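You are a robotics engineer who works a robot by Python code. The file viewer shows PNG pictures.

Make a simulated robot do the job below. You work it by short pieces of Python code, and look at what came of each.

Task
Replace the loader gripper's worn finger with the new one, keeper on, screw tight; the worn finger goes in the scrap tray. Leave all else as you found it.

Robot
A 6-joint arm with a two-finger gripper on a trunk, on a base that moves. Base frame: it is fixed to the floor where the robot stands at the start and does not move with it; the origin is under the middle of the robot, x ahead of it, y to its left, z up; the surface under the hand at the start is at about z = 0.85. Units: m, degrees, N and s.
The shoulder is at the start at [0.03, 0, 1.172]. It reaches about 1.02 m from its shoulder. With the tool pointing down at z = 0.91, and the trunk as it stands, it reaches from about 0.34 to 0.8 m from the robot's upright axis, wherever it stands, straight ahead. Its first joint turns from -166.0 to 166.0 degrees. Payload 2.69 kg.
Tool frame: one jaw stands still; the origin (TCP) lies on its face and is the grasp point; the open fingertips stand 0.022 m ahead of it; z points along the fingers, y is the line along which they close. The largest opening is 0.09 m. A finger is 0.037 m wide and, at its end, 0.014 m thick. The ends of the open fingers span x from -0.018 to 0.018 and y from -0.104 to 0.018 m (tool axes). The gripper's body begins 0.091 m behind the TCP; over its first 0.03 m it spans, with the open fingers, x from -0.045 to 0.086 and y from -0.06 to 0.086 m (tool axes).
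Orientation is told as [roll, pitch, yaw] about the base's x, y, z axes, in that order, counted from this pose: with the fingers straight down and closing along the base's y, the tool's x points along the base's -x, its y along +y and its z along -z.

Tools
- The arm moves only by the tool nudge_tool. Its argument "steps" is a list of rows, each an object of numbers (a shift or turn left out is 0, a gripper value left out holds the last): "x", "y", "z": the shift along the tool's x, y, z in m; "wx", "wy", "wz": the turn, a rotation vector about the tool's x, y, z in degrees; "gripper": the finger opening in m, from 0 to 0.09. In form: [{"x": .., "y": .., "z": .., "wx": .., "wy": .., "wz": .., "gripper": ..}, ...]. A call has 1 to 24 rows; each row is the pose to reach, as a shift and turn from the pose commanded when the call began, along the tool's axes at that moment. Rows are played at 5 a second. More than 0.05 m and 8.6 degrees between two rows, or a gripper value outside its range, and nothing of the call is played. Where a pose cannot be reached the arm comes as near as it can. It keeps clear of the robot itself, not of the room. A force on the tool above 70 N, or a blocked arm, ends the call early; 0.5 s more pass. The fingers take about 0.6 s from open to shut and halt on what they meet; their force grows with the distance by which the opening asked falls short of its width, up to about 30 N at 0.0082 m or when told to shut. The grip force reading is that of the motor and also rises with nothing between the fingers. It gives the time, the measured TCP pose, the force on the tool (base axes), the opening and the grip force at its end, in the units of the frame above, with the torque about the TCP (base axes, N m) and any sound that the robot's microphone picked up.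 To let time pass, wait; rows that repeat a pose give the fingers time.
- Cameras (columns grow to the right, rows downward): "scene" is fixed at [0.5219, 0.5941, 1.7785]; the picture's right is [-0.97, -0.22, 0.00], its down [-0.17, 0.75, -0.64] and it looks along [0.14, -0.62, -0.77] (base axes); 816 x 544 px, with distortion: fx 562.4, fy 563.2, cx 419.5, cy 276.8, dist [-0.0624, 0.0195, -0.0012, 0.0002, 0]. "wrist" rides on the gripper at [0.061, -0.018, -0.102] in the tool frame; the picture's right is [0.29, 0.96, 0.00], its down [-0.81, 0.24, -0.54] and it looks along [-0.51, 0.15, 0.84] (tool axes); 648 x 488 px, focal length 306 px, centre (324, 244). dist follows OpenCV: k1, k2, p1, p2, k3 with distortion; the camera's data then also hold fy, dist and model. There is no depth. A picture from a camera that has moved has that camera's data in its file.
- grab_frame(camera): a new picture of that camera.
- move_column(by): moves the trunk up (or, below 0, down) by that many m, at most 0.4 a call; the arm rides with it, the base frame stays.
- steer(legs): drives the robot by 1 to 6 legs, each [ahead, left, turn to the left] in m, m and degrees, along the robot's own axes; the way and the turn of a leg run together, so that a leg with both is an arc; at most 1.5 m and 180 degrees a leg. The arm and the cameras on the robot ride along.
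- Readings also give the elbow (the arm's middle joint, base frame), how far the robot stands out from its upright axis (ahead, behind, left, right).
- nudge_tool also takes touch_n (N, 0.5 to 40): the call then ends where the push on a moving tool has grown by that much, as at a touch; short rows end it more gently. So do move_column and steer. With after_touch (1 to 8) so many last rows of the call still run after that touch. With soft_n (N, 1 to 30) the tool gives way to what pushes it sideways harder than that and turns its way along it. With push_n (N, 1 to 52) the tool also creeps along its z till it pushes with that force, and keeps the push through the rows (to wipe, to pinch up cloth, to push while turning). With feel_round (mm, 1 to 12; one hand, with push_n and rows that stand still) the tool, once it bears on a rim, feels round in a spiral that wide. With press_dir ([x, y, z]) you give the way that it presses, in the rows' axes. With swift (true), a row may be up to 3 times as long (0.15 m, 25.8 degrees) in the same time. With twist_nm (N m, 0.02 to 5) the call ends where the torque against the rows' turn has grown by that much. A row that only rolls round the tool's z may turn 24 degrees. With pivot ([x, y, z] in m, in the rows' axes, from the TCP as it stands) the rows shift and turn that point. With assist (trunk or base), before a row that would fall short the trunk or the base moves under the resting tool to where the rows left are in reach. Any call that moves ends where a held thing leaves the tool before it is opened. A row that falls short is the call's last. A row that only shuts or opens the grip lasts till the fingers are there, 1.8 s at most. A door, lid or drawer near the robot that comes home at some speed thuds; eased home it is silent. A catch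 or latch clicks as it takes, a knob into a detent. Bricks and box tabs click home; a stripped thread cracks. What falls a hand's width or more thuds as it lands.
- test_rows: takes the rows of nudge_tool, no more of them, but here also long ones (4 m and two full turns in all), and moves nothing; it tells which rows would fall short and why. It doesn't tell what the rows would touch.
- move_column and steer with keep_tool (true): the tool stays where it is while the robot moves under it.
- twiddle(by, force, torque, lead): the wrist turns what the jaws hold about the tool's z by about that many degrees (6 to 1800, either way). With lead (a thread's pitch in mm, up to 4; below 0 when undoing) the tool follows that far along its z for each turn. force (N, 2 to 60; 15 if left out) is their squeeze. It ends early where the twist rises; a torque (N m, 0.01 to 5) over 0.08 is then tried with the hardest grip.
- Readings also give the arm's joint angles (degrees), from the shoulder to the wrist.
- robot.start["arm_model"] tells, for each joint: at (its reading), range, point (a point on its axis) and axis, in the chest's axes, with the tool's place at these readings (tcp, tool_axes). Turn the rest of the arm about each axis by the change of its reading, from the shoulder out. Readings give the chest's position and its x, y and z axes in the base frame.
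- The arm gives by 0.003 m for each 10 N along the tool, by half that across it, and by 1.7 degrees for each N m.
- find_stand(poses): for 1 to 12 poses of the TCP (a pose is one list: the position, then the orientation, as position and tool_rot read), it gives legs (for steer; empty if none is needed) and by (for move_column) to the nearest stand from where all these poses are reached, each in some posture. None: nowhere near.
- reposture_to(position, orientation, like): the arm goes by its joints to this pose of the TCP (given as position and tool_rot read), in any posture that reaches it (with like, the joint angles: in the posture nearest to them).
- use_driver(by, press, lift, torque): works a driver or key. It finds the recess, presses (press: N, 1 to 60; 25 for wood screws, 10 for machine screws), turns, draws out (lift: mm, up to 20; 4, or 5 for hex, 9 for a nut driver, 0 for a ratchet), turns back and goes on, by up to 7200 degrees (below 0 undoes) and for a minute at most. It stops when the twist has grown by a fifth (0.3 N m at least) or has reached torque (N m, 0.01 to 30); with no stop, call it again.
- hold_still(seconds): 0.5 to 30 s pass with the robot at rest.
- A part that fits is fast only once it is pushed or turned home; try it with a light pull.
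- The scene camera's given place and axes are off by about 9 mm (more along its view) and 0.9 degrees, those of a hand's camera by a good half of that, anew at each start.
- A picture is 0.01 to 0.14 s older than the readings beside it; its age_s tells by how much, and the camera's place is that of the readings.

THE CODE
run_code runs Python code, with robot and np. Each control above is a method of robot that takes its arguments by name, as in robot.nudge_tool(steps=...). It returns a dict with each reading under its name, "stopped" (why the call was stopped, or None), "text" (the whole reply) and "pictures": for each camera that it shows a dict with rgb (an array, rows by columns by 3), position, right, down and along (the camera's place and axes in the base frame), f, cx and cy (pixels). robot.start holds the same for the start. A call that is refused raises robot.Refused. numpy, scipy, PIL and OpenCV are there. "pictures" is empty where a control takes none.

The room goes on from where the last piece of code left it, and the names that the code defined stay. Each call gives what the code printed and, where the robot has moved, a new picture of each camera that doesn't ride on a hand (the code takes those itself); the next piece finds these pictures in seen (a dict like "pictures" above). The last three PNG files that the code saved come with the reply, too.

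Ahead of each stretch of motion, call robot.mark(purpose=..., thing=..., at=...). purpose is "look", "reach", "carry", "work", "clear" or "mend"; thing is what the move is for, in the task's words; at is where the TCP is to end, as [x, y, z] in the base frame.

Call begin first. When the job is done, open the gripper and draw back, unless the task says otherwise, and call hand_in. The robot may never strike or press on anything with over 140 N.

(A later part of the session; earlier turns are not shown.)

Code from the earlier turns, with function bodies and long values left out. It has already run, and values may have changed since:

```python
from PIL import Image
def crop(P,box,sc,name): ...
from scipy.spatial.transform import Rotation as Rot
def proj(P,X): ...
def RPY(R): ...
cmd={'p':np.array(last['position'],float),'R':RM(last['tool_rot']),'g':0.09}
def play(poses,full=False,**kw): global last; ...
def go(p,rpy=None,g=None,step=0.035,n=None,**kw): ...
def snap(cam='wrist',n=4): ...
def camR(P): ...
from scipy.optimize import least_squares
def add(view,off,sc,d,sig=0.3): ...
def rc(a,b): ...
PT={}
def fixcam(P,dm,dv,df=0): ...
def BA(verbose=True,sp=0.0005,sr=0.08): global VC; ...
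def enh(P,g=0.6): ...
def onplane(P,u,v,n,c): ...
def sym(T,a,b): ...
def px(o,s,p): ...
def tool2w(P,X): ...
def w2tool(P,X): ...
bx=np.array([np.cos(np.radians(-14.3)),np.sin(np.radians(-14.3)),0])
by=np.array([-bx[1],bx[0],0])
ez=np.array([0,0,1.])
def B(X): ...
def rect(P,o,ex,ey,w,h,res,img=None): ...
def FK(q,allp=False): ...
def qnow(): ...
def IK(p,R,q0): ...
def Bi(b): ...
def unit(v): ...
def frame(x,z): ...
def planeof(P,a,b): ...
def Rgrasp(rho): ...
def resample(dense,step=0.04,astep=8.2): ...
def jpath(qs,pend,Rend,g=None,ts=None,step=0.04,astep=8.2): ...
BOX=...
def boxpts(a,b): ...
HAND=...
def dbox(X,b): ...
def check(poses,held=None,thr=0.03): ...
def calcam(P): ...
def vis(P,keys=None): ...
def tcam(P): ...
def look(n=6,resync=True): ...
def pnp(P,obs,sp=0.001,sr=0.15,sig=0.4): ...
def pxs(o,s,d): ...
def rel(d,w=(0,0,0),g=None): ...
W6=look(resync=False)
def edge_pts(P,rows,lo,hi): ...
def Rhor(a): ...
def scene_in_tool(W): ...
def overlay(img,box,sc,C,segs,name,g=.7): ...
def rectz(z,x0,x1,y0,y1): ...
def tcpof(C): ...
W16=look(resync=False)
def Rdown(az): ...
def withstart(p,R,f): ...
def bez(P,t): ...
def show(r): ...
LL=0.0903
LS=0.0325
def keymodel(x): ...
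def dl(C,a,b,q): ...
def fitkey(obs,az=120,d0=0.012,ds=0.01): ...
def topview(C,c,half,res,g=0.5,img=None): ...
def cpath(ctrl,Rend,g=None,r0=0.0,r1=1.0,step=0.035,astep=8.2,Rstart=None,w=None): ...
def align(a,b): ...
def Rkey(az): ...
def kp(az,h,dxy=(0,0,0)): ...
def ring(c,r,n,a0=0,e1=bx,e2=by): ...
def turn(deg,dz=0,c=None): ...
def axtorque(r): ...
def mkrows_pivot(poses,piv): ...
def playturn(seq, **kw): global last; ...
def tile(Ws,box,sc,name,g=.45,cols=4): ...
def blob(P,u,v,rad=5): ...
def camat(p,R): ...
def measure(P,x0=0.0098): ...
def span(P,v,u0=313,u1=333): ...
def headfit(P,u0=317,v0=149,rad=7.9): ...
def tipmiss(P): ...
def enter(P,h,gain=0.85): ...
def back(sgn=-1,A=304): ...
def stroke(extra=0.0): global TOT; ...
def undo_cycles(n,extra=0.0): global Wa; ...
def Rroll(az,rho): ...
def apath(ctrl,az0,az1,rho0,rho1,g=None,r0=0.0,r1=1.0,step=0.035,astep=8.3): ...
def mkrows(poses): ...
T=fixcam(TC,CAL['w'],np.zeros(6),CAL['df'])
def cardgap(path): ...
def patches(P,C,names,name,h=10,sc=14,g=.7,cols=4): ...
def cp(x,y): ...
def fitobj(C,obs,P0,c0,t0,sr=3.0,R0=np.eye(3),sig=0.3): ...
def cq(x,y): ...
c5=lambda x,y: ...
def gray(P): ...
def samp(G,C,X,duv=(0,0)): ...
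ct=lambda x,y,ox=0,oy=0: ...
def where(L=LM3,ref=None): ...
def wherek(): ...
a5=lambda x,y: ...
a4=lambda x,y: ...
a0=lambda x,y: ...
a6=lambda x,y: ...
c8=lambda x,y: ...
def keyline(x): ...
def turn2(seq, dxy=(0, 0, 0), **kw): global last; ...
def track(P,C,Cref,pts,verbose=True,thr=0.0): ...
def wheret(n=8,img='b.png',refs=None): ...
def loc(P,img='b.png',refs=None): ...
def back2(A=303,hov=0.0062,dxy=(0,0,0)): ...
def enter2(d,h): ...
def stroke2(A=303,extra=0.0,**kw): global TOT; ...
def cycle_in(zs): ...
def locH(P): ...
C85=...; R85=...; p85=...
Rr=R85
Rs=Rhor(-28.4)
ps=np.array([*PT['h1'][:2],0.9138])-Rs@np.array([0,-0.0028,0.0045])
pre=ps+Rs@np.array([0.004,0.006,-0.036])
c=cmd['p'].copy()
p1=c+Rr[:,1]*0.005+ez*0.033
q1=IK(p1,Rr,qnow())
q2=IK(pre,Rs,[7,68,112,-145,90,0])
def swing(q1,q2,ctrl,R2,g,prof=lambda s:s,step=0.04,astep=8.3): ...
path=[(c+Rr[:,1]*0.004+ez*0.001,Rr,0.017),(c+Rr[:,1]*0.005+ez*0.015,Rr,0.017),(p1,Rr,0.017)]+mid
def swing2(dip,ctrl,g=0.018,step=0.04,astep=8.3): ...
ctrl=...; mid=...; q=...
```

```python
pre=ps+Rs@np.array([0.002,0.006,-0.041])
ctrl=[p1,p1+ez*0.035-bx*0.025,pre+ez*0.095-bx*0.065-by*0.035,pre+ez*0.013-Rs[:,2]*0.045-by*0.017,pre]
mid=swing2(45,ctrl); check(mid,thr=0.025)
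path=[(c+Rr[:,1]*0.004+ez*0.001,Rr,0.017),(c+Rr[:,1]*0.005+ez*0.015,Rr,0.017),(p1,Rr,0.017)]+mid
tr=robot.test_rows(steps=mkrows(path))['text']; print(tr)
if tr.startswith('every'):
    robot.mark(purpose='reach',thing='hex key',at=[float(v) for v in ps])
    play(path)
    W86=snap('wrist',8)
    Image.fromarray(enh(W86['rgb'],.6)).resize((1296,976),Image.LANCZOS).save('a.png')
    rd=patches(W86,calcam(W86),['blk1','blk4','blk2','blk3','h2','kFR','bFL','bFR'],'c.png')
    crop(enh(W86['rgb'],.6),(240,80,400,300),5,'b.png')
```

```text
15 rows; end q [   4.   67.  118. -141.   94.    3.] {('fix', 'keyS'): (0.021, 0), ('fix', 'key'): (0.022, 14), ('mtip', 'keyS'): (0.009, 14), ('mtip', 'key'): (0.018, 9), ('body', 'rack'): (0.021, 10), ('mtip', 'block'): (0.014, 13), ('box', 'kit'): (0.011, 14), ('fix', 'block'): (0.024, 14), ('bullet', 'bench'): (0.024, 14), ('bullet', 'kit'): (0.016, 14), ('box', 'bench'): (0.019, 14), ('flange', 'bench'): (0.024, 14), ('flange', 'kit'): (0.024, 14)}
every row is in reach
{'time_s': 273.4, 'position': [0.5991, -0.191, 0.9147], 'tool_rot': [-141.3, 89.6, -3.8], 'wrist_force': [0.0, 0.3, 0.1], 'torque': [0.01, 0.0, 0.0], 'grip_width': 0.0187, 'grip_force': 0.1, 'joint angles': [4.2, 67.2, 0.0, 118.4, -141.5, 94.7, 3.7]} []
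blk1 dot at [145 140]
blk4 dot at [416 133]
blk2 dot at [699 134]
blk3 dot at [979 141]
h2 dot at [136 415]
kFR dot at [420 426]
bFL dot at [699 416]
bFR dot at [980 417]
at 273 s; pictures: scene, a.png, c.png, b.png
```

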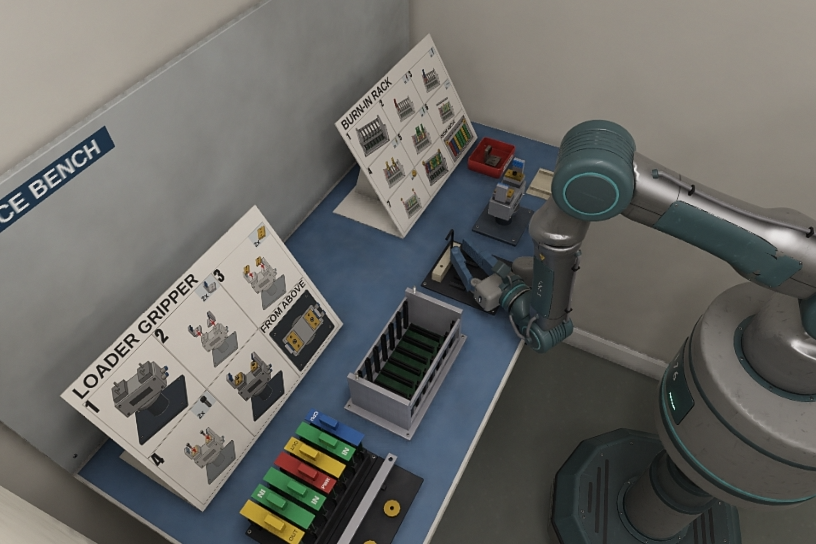

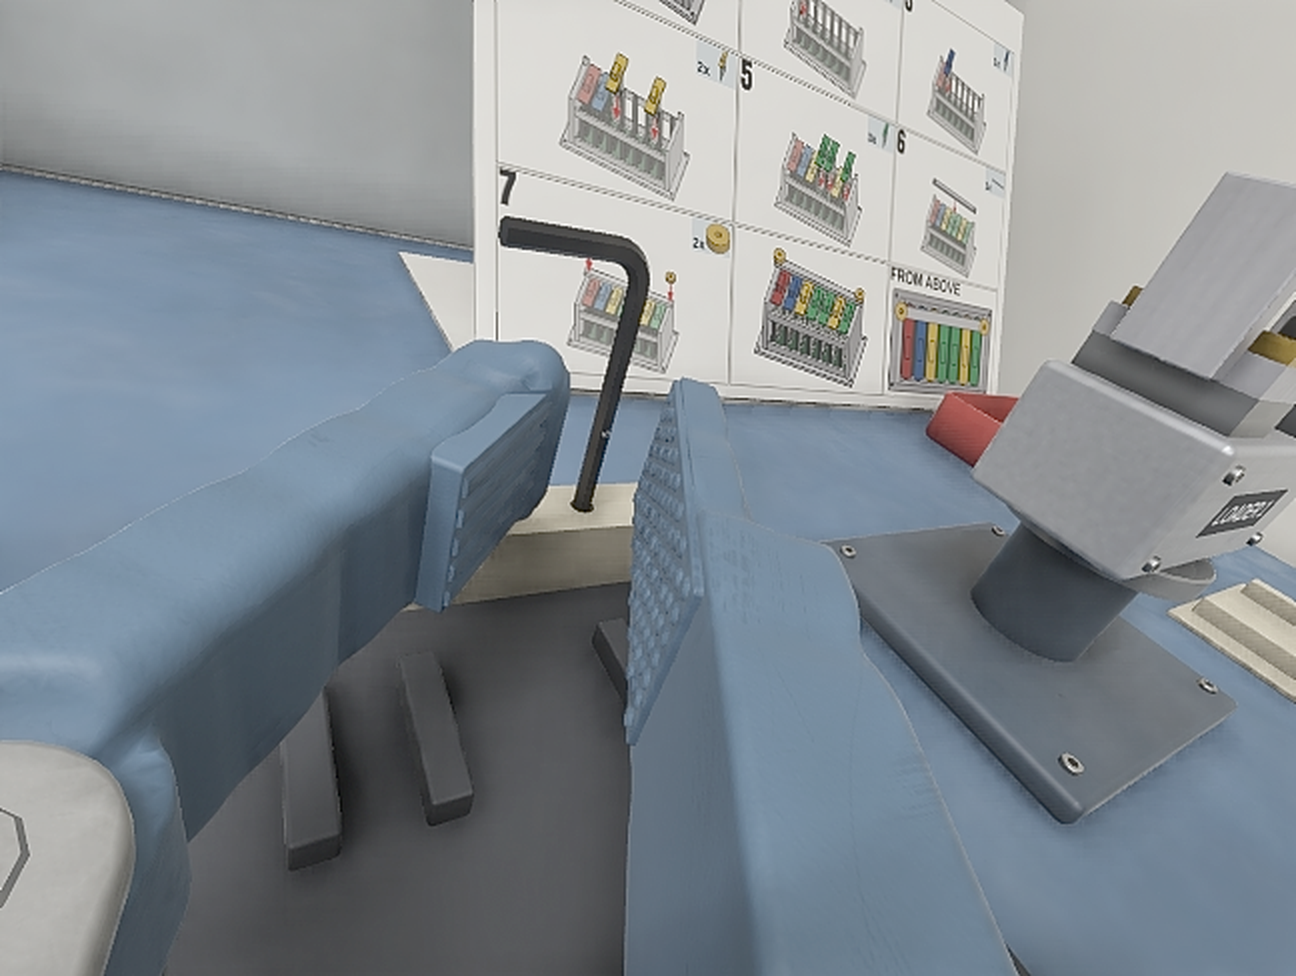

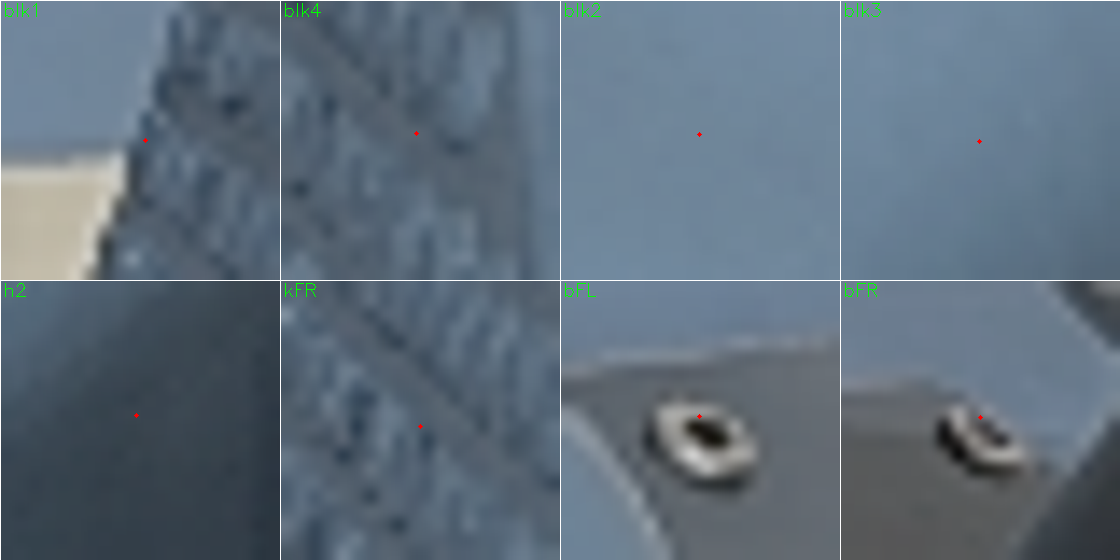

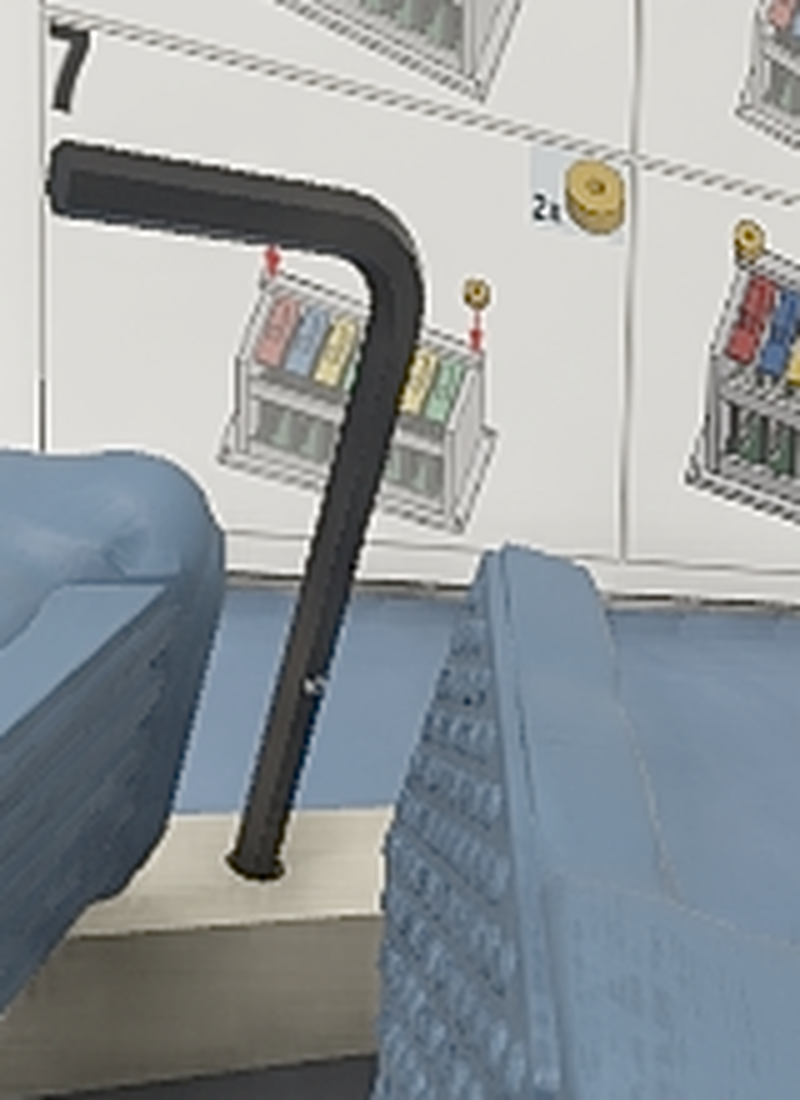

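```python
a8=lambda x,y:np.array([240+x/5,80+y/5])
o86=rd({'bFL':(706,433),'bFR':(991,432)}); o86.update({'h1':tuple(a8(256,864)),'bNL':(1072.5/2,762.5/2),'bNR':(1208.5/2,685/2)})
p86,R86,C86=pnp(W86,o86,sig=0.5); print('minus cmd (tool)',Rs.T@(p86-cmd['p'])*1e3,Rot.from_matrix(Rs.T@R86).as_rotvec(degrees=True))
H2=PT['h2'].copy(); PT['h2']=PT['h1']
xk=fitkey([(C86,'long',a8(378,400),.5),(C86,'long',a8(326,600),.5),(C86,'long',a8(272,800),.5),(C86,'short',a8(250,206),.5),(C86,'end',a8(58,180),.6),(C85,'long',a6(470,480),.5),(C85,'short',a6(442,740),.5),(C85,'end',a6(380,918),.6)],az=90,d0=0.0195,ds=0.001); kt,kb,ke=keymodel(xk); PT['h2']=H2
print('bend',R86.T@(kb-p86),'tip',R86.T@(kt-p86),'end',R86.T@(ke-p86))
# how the key sat in the earlier, good side grip
b4=lambda x,y:np.array([230+(x-510)/3,130+y/3])
def kin(x):
    u=unit(np.array([1,x[3],x[4]])); b=np.array(x[:3]); s=np.array([0,-np.cos(x[5]),-np.sin(x[5])]); s=unit(s-(s@u)*u); return b-u*LL,b,b+s*LS
def fitheld(tipuv,longs,shorts,enduv):
    def f(x):
        t,b,e=kin(x); return np.r_[proj(T,t)-tipuv,proj(T,e)-enduv,[dl(T,t,b,q) for q in longs],[dl(T,b,e,q) for q in shorts],(x[1]+0.0027)/0.0002,x[3]/0.004,(x[5]-np.radians(30))/0.02]
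    s=least_squares(f,[0.036,-0.0027,0.004,0,0,0.52],x_scale=[1e-3]*3+[.01]*3); print([v.round(4) for v in kin(s.x)],np.degrees(s.x[3:]).round(1),s.fun.round(1)); return kin(s.x)
fitheld(b4(688,604),[b4(840,150),b4(730,490)],[np.array([600/2,272/2])],np.array([522/2,261/2]))
```

```text
pnp shift mm [0.56 0.12 0.43] [-0.03 -0.02  0.06] res px [ 0.2  0.1 -0.1  0.  -0.1 -0.1 -0.1  0.1  0.1 -0.2] 
 tcp [ 0.5993 -0.1912  0.9154] [-141.58   89.81   -4.1 ]
minus cmd (tool) [-0.444   0.4985  0.762 ] [0.1778 0.1497 0.1191]
lean [-0.9937  2.3305] off [ 0.     -0.0002] depth 0.01956669891693855 az 90.86398401614234 [ 0.  -0.4  0.1 -0.1  0.1  1.4  0.8 -0.5  0.1  0.5 -0.5  0.5  0.6 -0.1
 -1.1] [array([ 0.6721, -0.0514,  0.8593]), array([ 0.6705, -0.0477,  0.9495]), array([ 0.67  , -0.0153,  0.9482])] sd [0.0076 0.0054 0.0004 0.0003 0.0002 0.0121]
bend [ 0.034  -0.011   0.0425] tip [-0.0562 -0.0083  0.0454] end [ 0.0327 -0.0394  0.0268]
[array([-0.0526, -0.0021,  0.0025]), array([ 0.0377, -0.0024,  0.0048]), array([ 0.038 , -0.0302, -0.012 ])] [-0.2  1.5 31.2] [ 0.2  0.1 -0.9 -0.7  0.5  1.2  0.5  1.5 -0.7  1.1]
at 273 s; pictures: none, as the robot has not moved
```

```python
cmd['p']=p86.copy()
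play([rel([-0.0015,0,0.012],g=0.018),rel([-0.002,-0.0015,0.026],g=0.017),rel([-0.002,-0.004,0.036],g=0.014),rel([-0.002,-0.0063,0.0398],g=0.010)])
W87=snap('wrist',8)
LB={'bFL':0.006,'bFR':0.006,'bNL':0.006,'bNR':0.006}
o=track(W87,calcam(W87),C86,LB,thr=0.7)
crop(enh(W87['rgb'],.6),(240,100,400,340),5,'b.png')
p87,R87,C87=pnp(W87,o,sig=0.4); print('bend',R87.T@(kb-p87),'tip',R87.T@(kt-p87),'end',R87.T@(ke-p87),(proj(C87,PT['h1'])-[240,100])*5,(proj(C87,ke)-[240,100])*5)
```

```text
{'time_s': 274.8, 'position': [0.6325, -0.2113, 0.9114], 'tool_rot': [-155.0, 89.7, -17.6], 'wrist_force': [0.6, -0.3, 0.4], 'torque': [0.03, -0.01, 0.01], 'grip_width': 0.0098, 'grip_force': 0.1, 'joint angles': [6.7, 67.8, 0.0, 112.7, -144.0, 90.8, 0.5]} []
bFL [ 0.8 -0.5] 0.84; bFR [ 0.2 -0.4] 0.79; bNL [2.  0.3] 0.94; 
pnp shift mm [ 0.44 -0.3  -0.8 ] [-0.03 -0.01 -0.07] res px [-0.1  0.2  0.3 -0.  -0.1 -0.1] 
 tcp [ 0.632  -0.2127  0.913 ] [-158.46   89.81  -21.15]
bend [ 0.0365 -0.0047  0.0039] tip [-0.0537 -0.0021  0.0068] end [ 0.0352 -0.033  -0.0119] [289.9167 990.784 ] [ 41.3616 184.9092]
at 275 s; pictures: scene, b.png
```

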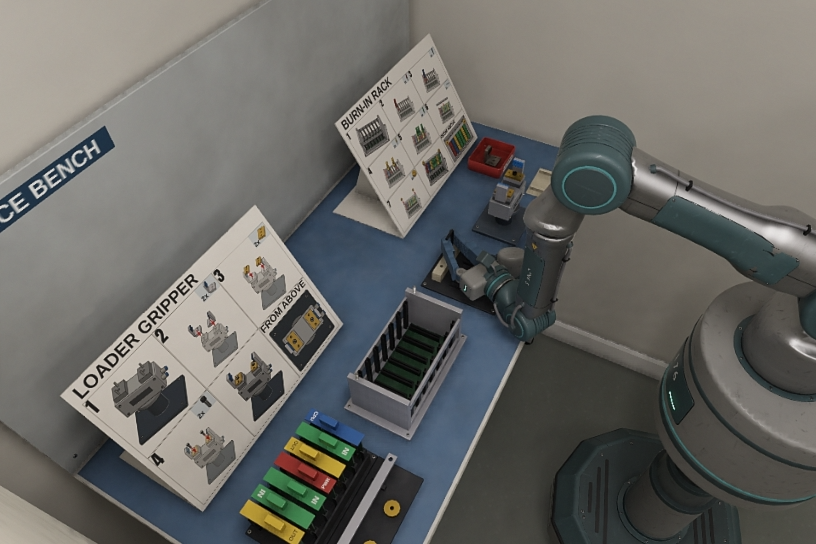

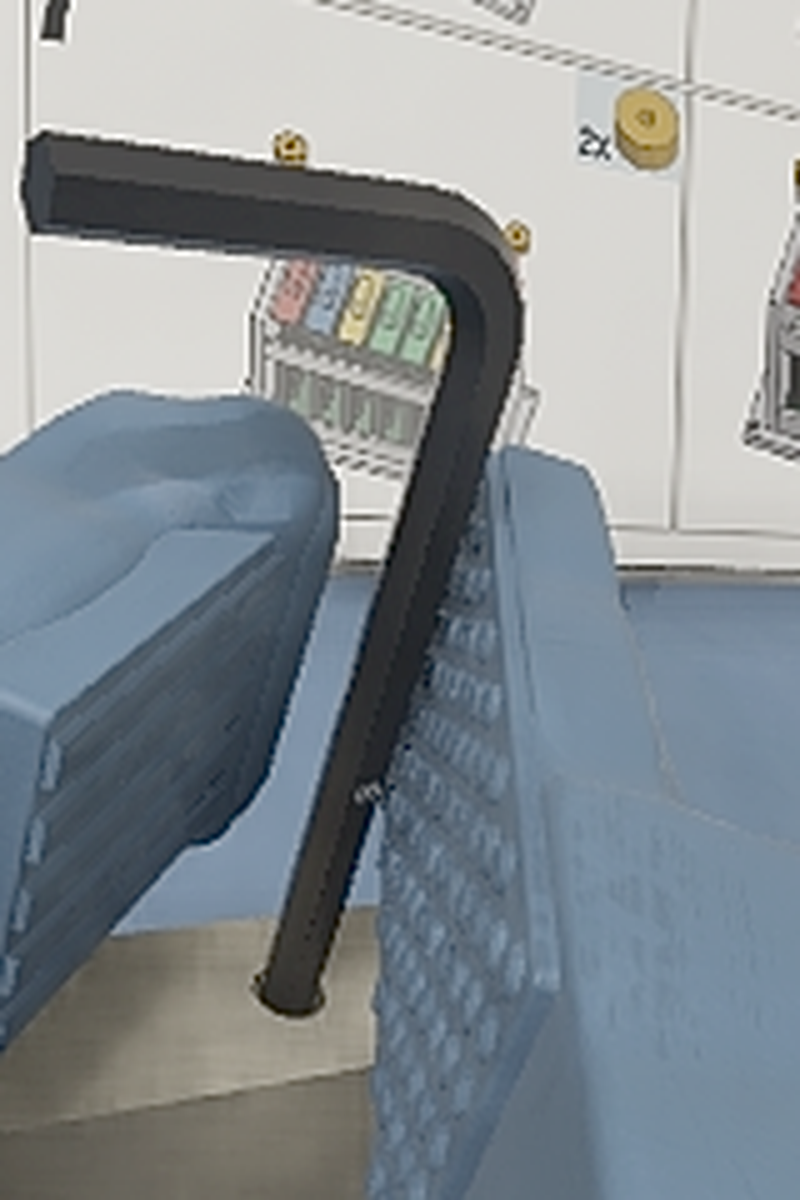

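```python
play([rel([0,-0.0003,0.0014],g=0.010),rel([0,-0.0003,0.0014],g=0.0)])
W88=snap('wrist',8)
tile([W16['rgb'],W88['rgb']],(240,100,380,340),4,'b.png',g=.6,cols=2)
```

```text
{'time_s': 275.4, 'position': [0.6342, -0.2113, 0.9118], 'tool_rot': [-155.1, 89.7, -17.6], 'wrist_force': [0.0, 1.5, 0.9], 'torque': [0.05, 0.02, -0.02], 'grip_width': 0.0055, 'grip_force': 28.5, 'joint angles': [6.8, 67.7, 0.0, 112.4, -144.1, 90.4, 0.3]} []
at 275 s; pictures: scene, b.png
```

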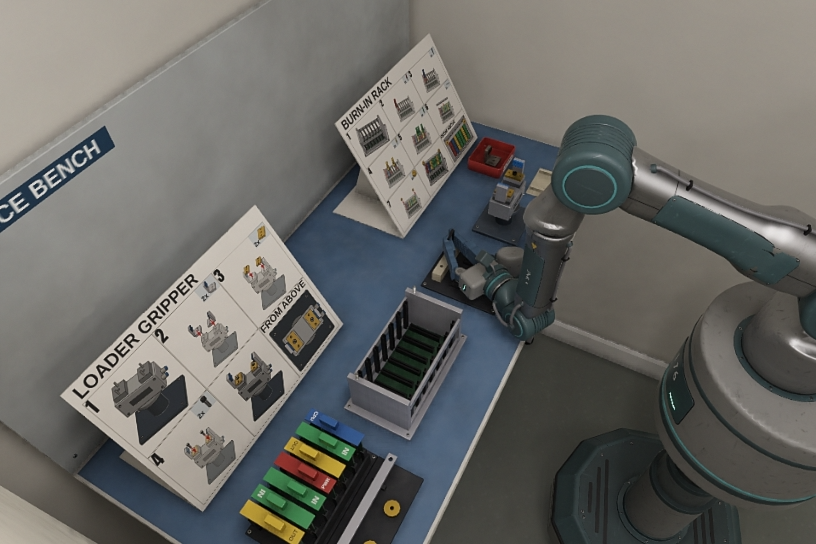

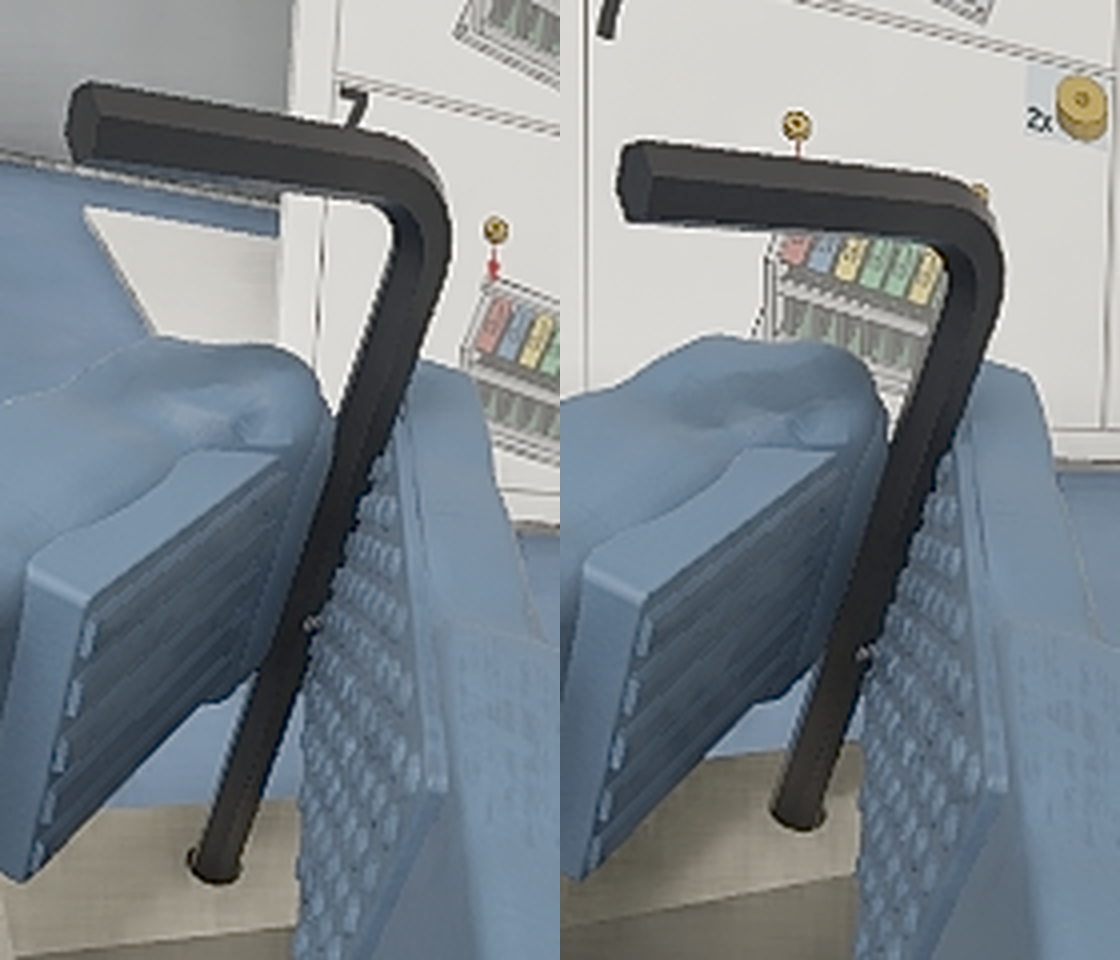

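```python
kB=np.array([0.036,-0.0027,0.002]); kTp=np.array([-0.0542,-0.0027,0.005]); kE=np.array([0.035,-0.031,-0.015])
BOX['key']=BOX['keyS']=([0,0,0],[.01,.01,.01]); BOX['rest']=([0.517,-0.436,0.85],[0.60,-0.33,0.863])
HAND['mtip']=[np.array([x,y,z]) for x in(-0.0215,0.0215) for y in (-0.006,-0.026) for z in (-0.02,0.018)]
def Rlay(rho,kB,kTp): return Rgrasp(rho)@align(unit(kB-kTp),np.array([1.,0,0]))
Rl=Rlay(26,kB,kTp); print(B(Rl@(kB-kTp)),B(Rl@(kE-kB)))
pl=Bi(np.array([0.5410,-0.4315,0.8675]))-Rl@kB; print(B(pl))
hov=pl+ez*0.018
c=cmd['p'].copy(); up=Rs@unit(kB-kTp); p1=c+up*0.028
qh=IK(hov+ez*0.02,Rl,[50,55,70,-20,75,-55]); print(qh.round(0))
q1=IK(p1,Rs,qnow())
def swing3(dip,ctrl,step=0.042,astep=8.3,s0=0.0,s1=0.9):
    def R_(s):
        u=np.clip((s-s0)/(s1-s0),0,1); return FK(q1+(qh-q1)*u-np.array([0,0,0,0,dip,0])*np.sin(np.pi*u))[1]
    dense=[(bez(ctrl,s),R_(s)) for s in np.linspace(0,1,600)]; dense[-1]=(dense[-1][0],Rl)
    return [(p,R,None) for p,R in resample(dense,step,astep)]
pa=hov+ez*0.02
ctrl=[p1,p1+ez*0.06-bx*0.02,Bi(np.array([0.50,-0.08,1.09])),Bi(np.array([0.49,-0.33,1.08])),pa+ez*0.08-bx*0.005,pa]
for dip in (10,25):
    mid=swing3(dip,ctrl,s0=0.04); check(mid,held=[kB,kTp,kE],thr=0.04)
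    q=q1;Q=[]
    for p,R,_ in mid: q=IK(p,R,q);Q.append(q)
    print(np.abs(np.diff([q1]+Q,axis=0)).max(0).round(0),np.min(Q,0).round(0),np.max(Q,0).round(0))
```

```text
[ 0.0007 -0.0902 -0.    ] [0.0329 0.0007 0.0029]
[ 0.5397 -0.3956  0.8716]
[  48.   70.   50.  -13.   83. -120.]
21 rows; end q [  48.   70.   50.  -13.   83. -120.] {('held', 'block'): (0.027, 0), ('flange', 'rack'): (0.022, 3), ('wrist', 'rack'): (0.03, 4), ('fix', 'loader'): (0.025, 6), ('fix', 'gblade'): (0.036, 6), ('mtip', 'loader'): (0.011, 7), ('mtip', 'gblade'): (0.022, 7), ('mov', 'loader'): (0.003, 14), ('mov', 'gblade'): (0.018, 10), ('body', 'loader'): (0.03, 15), ('body', 'gblade'): (0.035, 11), ('fix', 'rest'): (0.028, 20), ('fix', 'bench'): (0.039, 20), ('mtip', 'bench'): (0.029, 20), ('mtip', 'rest'): (0.018, 20)}
[ 4.  5.  6. 10.  1.  7.] [  -1.   48.   50. -138.   83. -120.] [ 48.  70. 116. -13.  88.  -4.]
19 rows; end q [  48.   70.   50.  -13.   83. -120.] {('held', 'block'): (0.027, 0), ('flange', 'rack'): (0.034, 2), ('fix', 'loader'): (0.025, 6), ('fix', 'gblade'): (0.038, 6), ('mtip', 'loader'): (0.011, 7), ('mtip', 'gblade'): (0.025, 7), ('mov', 'loader'): (0.015, 13), ('mov', 'gblade'): (0.033, 9), ('fix', 'rest'): (0.028, 18), ('fix', 'bench'): (0.039, 18), ('mtip', 'bench'): (0.029, 18), ('mtip', 'rest'): (0.018, 18)}
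[ 5.  5.  8. 10.  3.  8.] [   0.   40.   50. -138.   68. -120.] [ 48.  70. 117. -13.  87.  -4.]
at 275 s; pictures: none, as the robot has not moved
```

```python
ctrl=[p1,p1+ez*0.08-bx*0.03,Bi(np.array([0.49,-0.05,1.12])),Bi(np.array([0.49,-0.38,1.13])),pa+ez*0.09-bx*0.005-by*0.005,pa]
mid=swing3(25,ctrl,s0=0.04); check(mid,held=[kB,kTp,kE],thr=0.045)
lift=[(c+up*h,Rs,None) for h in (0.004,0.014,0.028)]
path=lift+mid+[(hov+ez*0.005,Rl,None),(hov,Rl,None)]
print(len(path),cardgap(path)); check([(hov,Rl,None)][:0] or path[-12:],thr=0.0) if False else None
print(robot.test_rows(steps=mkrows(path[:24]))['text'])
q=qnow()
for p,R,_ in path: q=IK(p,R,q); pts=FK(q,True)[2]; print(B(p).round(3),q.round(0),B(pts[4]).round(2),B(pts[3]).round(2))
```

```text
19 rows; end q [  48.   70.   50.  -13.   83. -120.] {('held', 'block'): (0.032, 0), ('body', 'rack'): (0.045, 1), ('flange', 'rack'): (0.042, 1), ('fix', 'loader'): (0.043, 6), ('mtip', 'loader'): (0.035, 7), ('mtip', 'gblade'): (0.044, 7), ('mov', 'loader'): (0.041, 13), ('fix', 'bench'): (0.039, 18), ('fix', 'rest'): (0.028, 18), ('mtip', 'bench'): (0.029, 18), ('mtip', 'rest'): (0.018, 18), ('held', 'rest'): (0.043, 18)}
24 0.12469855697629628
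every row is in reach
[ 0.667 -0.051  0.917] [   7.   67.  112. -144.   90.   -0.] [0.46 0.06 0.92] [0.46 0.06 1.17]
[ 0.667 -0.051  0.927] [   7.   66.  113. -144.   89.   -0.] [0.46 0.06 0.93] [0.45 0.06 1.18]
[ 0.666 -0.051  0.941] [   7.   64.  115. -144.   89.   -1.] [0.46 0.06 0.94] [0.45 0.06 1.2 ]
[ 0.654 -0.051  0.966] [   5.   60.  117. -138.   87.   -4.] [0.45 0.08 0.97] [0.44 0.07 1.22]
[ 0.643 -0.053  0.981] [   2.   57.  117. -128.   83.  -10.] [0.46 0.1  0.99] [0.43 0.09 1.25]
[ 0.63  -0.057  0.997] [   0.   53.  117. -118.   80.  -17.] [0.47 0.12 1.02] [0.43 0.11 1.27]
[ 0.616 -0.064  1.012] [  -1.   50.  116. -109.   77.  -24.] [0.48 0.13 1.05] [0.42 0.11 1.29]
[ 0.6   -0.076  1.028] [ -1.  47. 115. -99.  75. -31.] [0.49 0.13 1.07] [0.42 0.11 1.32]
[ 0.585 -0.091  1.043] [  1.  44. 114. -91.  74. -38.] [0.5  0.12 1.1 ] [0.41 0.1  1.34]
[ 0.568 -0.113  1.056] [  3.  41. 113. -84.  72. -45.] [0.52 0.11 1.13] [0.41 0.08 1.36]
[ 0.553 -0.14   1.067] [  6.  38. 112. -77.  71. -52.] [0.53 0.08 1.16] [0.4  0.06 1.38]
[ 0.54  -0.173  1.074] [ 11.  37. 110. -71.  70. -59.] [0.54 0.04 1.18] [0.4  0.03 1.39]
[ 0.529 -0.21   1.077] [ 16.  36. 106. -65.  69. -65.] [ 0.56 -0.01  1.2 ] [ 0.41 -0.    1.4 ]
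[ 0.522 -0.247  1.074] [ 22.  37. 102. -59.  69. -72.] [ 0.58 -0.06  1.21] [ 0.41 -0.04  1.41]
[ 0.518 -0.284  1.066] [ 27.  39.  96. -52.  70. -80.] [ 0.6  -0.12  1.22] [ 0.42 -0.08  1.4 ]
[ 0.518 -0.317  1.053] [ 32.  43.  89. -46.  71. -88.] [ 0.61 -0.18  1.22] [ 0.43 -0.12  1.39]
[ 0.52  -0.343  1.036] [ 36.  47.  81. -39.  74. -95.] [ 0.63 -0.23  1.22] [ 0.44 -0.16  1.38]
[ 0.523 -0.364  1.017] [  40.   52.   73.  -32.   77. -102.] [ 0.64 -0.28  1.21] [ 0.45 -0.19  1.36]
[ 0.527 -0.379  0.996] [  43.   56.   65.  -25.   80. -109.] [ 0.64 -0.33  1.2 ] [ 0.45 -0.23  1.33]
[ 0.531 -0.388  0.974] [  46.   61.   58.  -18.   83. -115.] [ 0.64 -0.37  1.18] [ 0.45 -0.25  1.31]
[ 0.535 -0.394  0.95 ] [  48.   65.   53.  -13.   85. -120.] [ 0.64 -0.4   1.16] [ 0.45 -0.28  1.28]
[ 0.54  -0.396  0.91 ] [  48.   70.   50.  -13.   83. -120.] [ 0.64 -0.4   1.12] [ 0.46 -0.28  1.25]
[ 0.54  -0.396  0.895] [  48.   71.   50.  -13.   82. -119.] [ 0.64 -0.4   1.11] [ 0.46 -0.28  1.24]
[ 0.54  -0.396  0.89 ] [  48.   72.   49.  -13.   82. -119.] [ 0.64 -0.4   1.1 ] [ 0.46 -0.28  1.23]
at 275 s; pictures: scene
```

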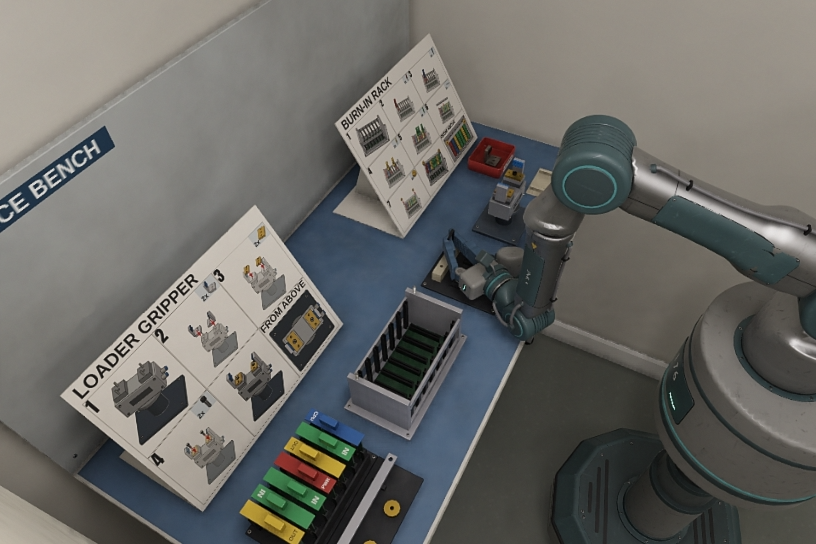

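```python
robot.mark(purpose='carry',thing='hex key',at=[float(v) for v in pl])
play(path)
W89=snap('wrist',8)
Image.fromarray(enh(W89['rgb'],.6)).resize((1296,976),Image.LANCZOS).save('a.png')
crop(enh(W89['rgb'],.6),(240,100,400,350),4.5,'b.png')
rd=patches(W89,calcam(W89),['rest1','rest2','rest3','rest4','ra1','ra2','rb3','rb4'],'c.png')
```

```text
{'time_s': 280.7, 'position': [0.4248, -0.5135, 0.8884], 'tool_rot': [26.0, -1.7, 75.4], 'wrist_force': [0.6, -0.3, 0.1], 'torque': [0.0, -0.02, 0.0], 'grip_width': 0.0055, 'grip_force': 28.5, 'joint angles': [47.9, 70.2, 0.0, 51.9, -12.8, 80.8, -119.1]} []
rest1 dot at [136 137]
rest2 dot at [414 133]
rest3 dot at [693 143]
rest4 dot at [986 141]
ra1 dot at [139 422]
ra2 dot at [417 414]
rb3 dot at [704 420]
rb4 dot at [981 413]
at 281 s; pictures: scene, a.png, b.png, c.png
```

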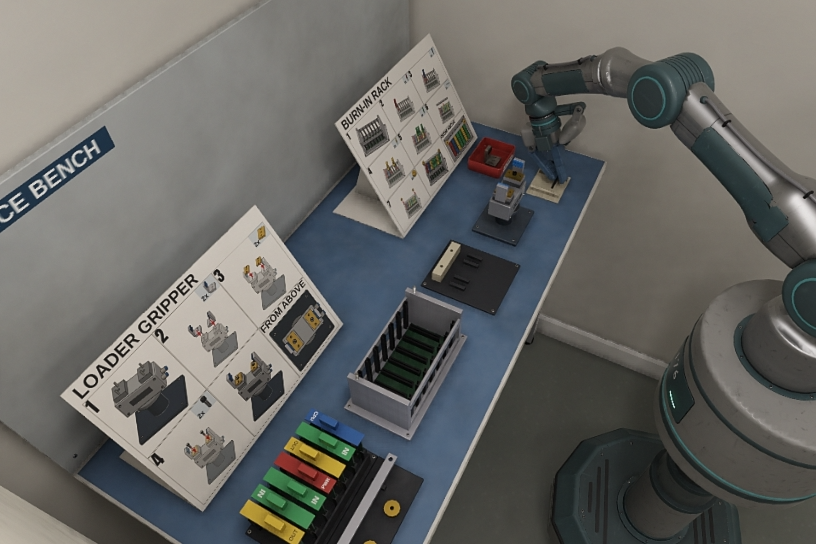

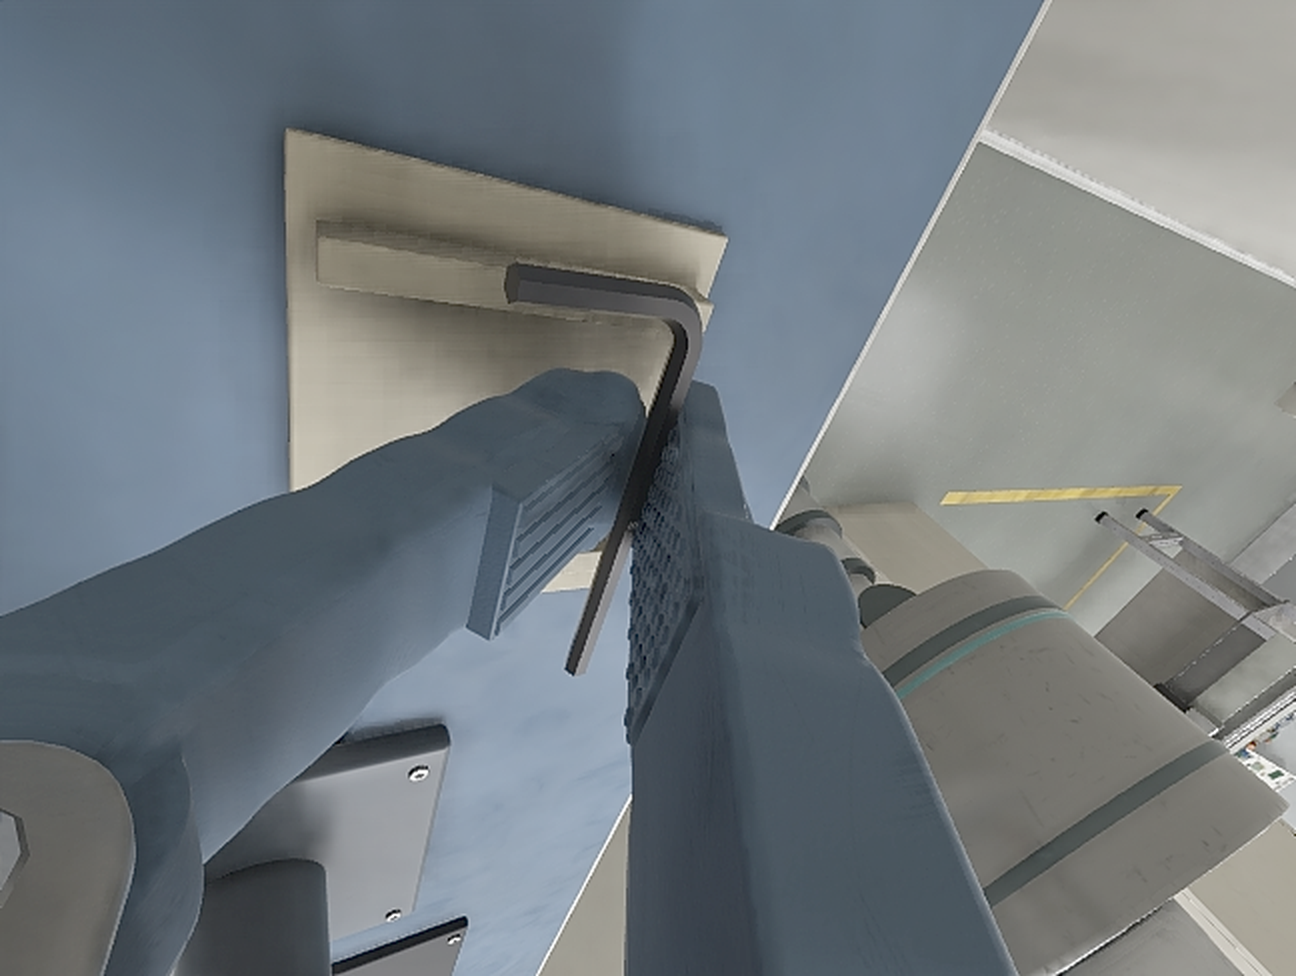

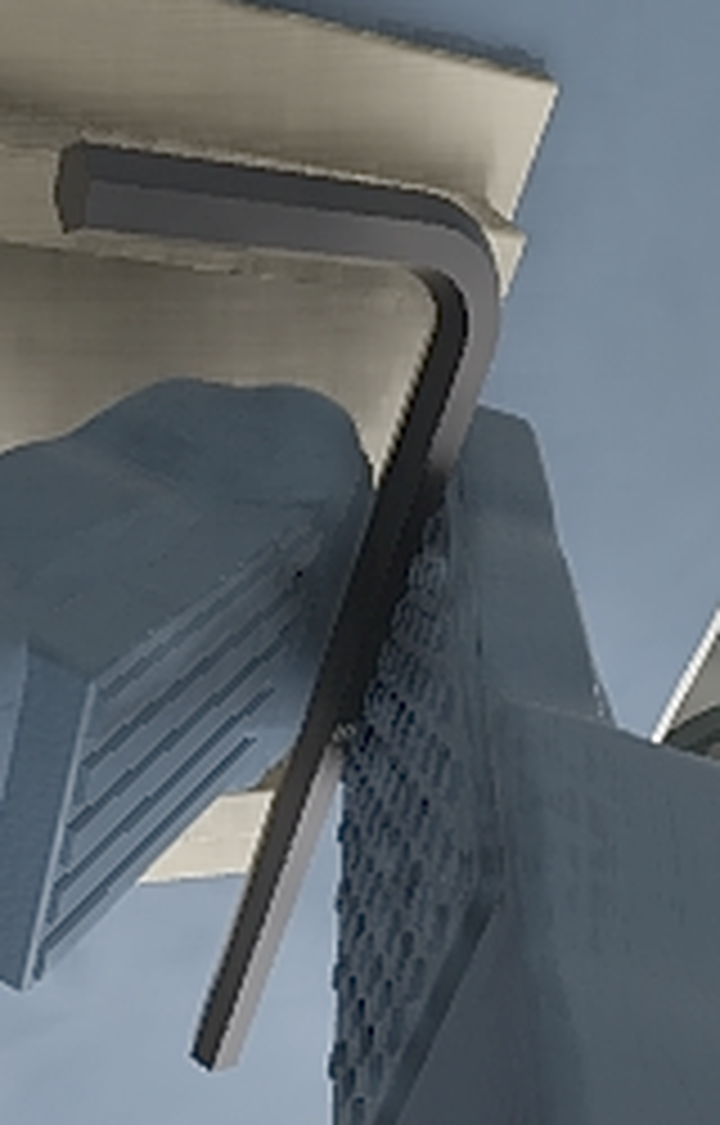

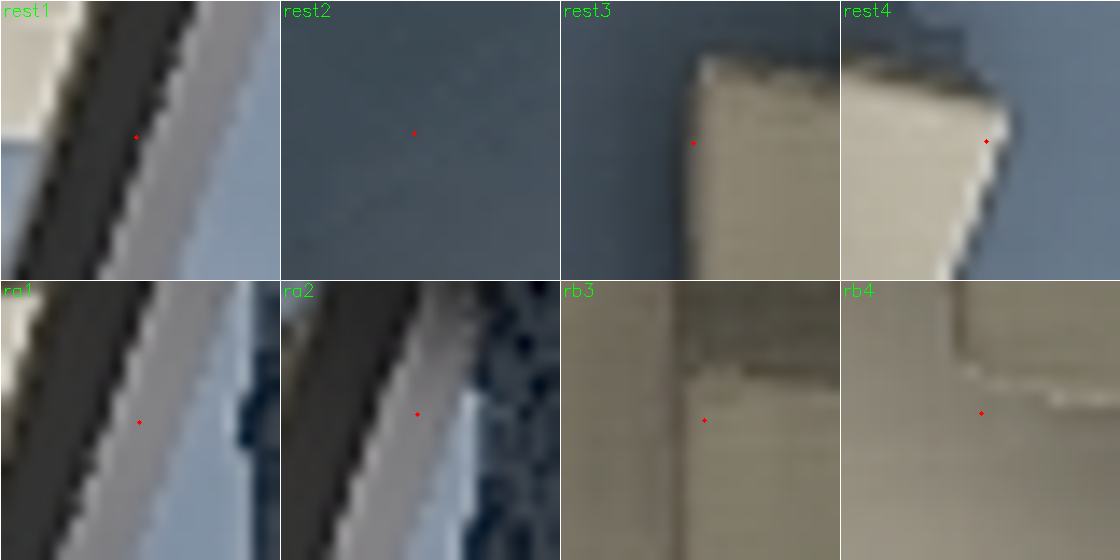

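```python
o89=rd({'rest3':(700,72),'rest4':(1012,110),'rb3':(683,368),'rb4':(958,368)})
o89.update({'bNR':(419.5/2,773.5/2),'bNL':(393.5/2,916/2),'kNR':(454/2,940/2)})
p89,R89,C89=pnp(W89,o89,sig=0.7,sp=0.002); print(B(p89),B(p89-cmd['p'])*1e3)
b9=lambda x,y:np.array([240+x/4.5,100+y/4.5])
t_,b_,e_=fitheld(b9(215,1056),[b9(440,400),b9(296,830)],[b9(250,207)],b9(72,186))
print(B(p89+R89@t_),B(p89+R89@b_),B(p89+R89@e_))
```

```text
pnp shift mm [-0.03  1.15 -0.52] [ 0.09 -0.09  0.09] res px [-1.4  0.4 -0.5 -0.2  0.8 -0.2  1.  -0.3 -0.   0.6  0.1  0.1  0.1 -0.2] 
 tcp [ 0.4261 -0.5154  0.8895] [25.88 -1.79 75.5 ]
[ 0.5402 -0.3942  0.8895] [ 0.4629  1.3649 -0.0224]
[array([-0.0546, -0.0024,  0.0021]), array([ 0.0357, -0.0025,  0.0014]), array([ 0.0356, -0.0305, -0.0152])] [-0.1 -0.4 30.7] [ 0.2  0.1 -0.5 -0.3  0.4  0.7  0.2  0.9 -0.3  0.6]
[ 0.5416 -0.3396  0.8883] [ 0.5417 -0.4299  0.886 ] [ 0.5741 -0.4299  0.8888]
at 281 s; pictures: none, as the robot has not moved
```

```python
cmd['p']=p89.copy(); Rl2=Rlay(26,kB,np.array([-0.0544,-0.0027,0.0032]))
c=p89-bx*0.0005-by*0.0004
r=play([(c-ez*h,Rl2,None) for h in (0.004,0.008,0.012,0.0145,0.016,0.0172,0.0184)],touch_n=3)
W90=snap('wrist',6); crop(enh(W90['rgb'],.6),(200,70,440,370),4,'b.png')
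```

```text
{'time_s': 282.5, 'position': [0.4259, -0.5163, 0.8731], 'tool_rot': [26.0, -0.7, 75.9], 'wrist_force': [0.3, 0.1, 0.3], 'torque': [0.01, 0.01, 0.04], 'grip_width': 0.0055, 'grip_force': 29.3, 'joint angles': [47.6, 71.4, 0.0, 52.0, -13.8, 79.1, -118.4]} ["stopped in row 7: the force on the tool changed by as much as was asked; the commanded pose now lies on the row's line, as far along as the tool got"]
at 283 s; pictures: scene, b.png
```

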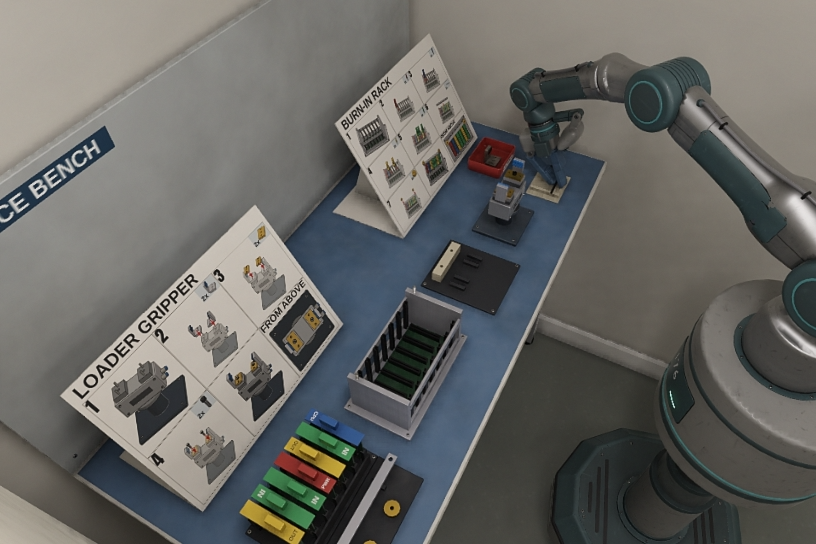

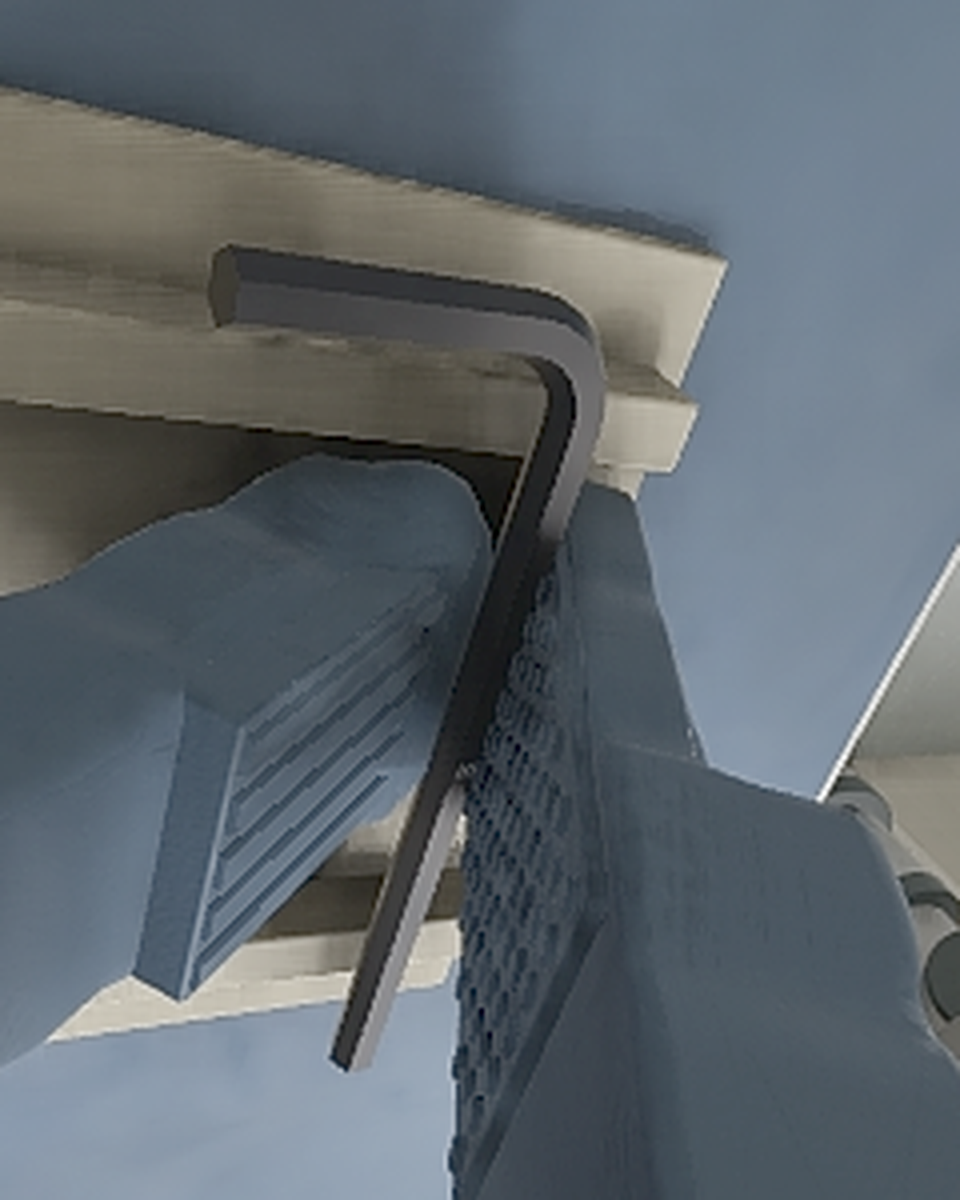

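```python
cmd['R']=Rl2
robot.mark(purpose='clear',thing='hex key',at=[float(v) for v in Bi(np.array([0.50,-0.31,1.09]))])
play([(cmd['p']+ez*0.0007,Rl2,0.0105)])
W91=snap('wrist',6); tile([W6['rgb'],W91['rgb']],(200,70,440,370),3,'b.png',g=.6,cols=2)
```

```text
{'time_s': 283.1, 'position': [0.4248, -0.5159, 0.8752], 'tool_rot': [26.1, -0.6, 75.8], 'wrist_force': [-1.0, 1.2, 2.4], 'torque': [-0.04, -0.03, 0.03], 'grip_width': 0.0098, 'grip_force': 0.0, 'joint angles': [47.6, 71.4, 0.0, 51.8, -13.8, 79.4, -118.4]} []
at 283 s; pictures: scene, b.png
```

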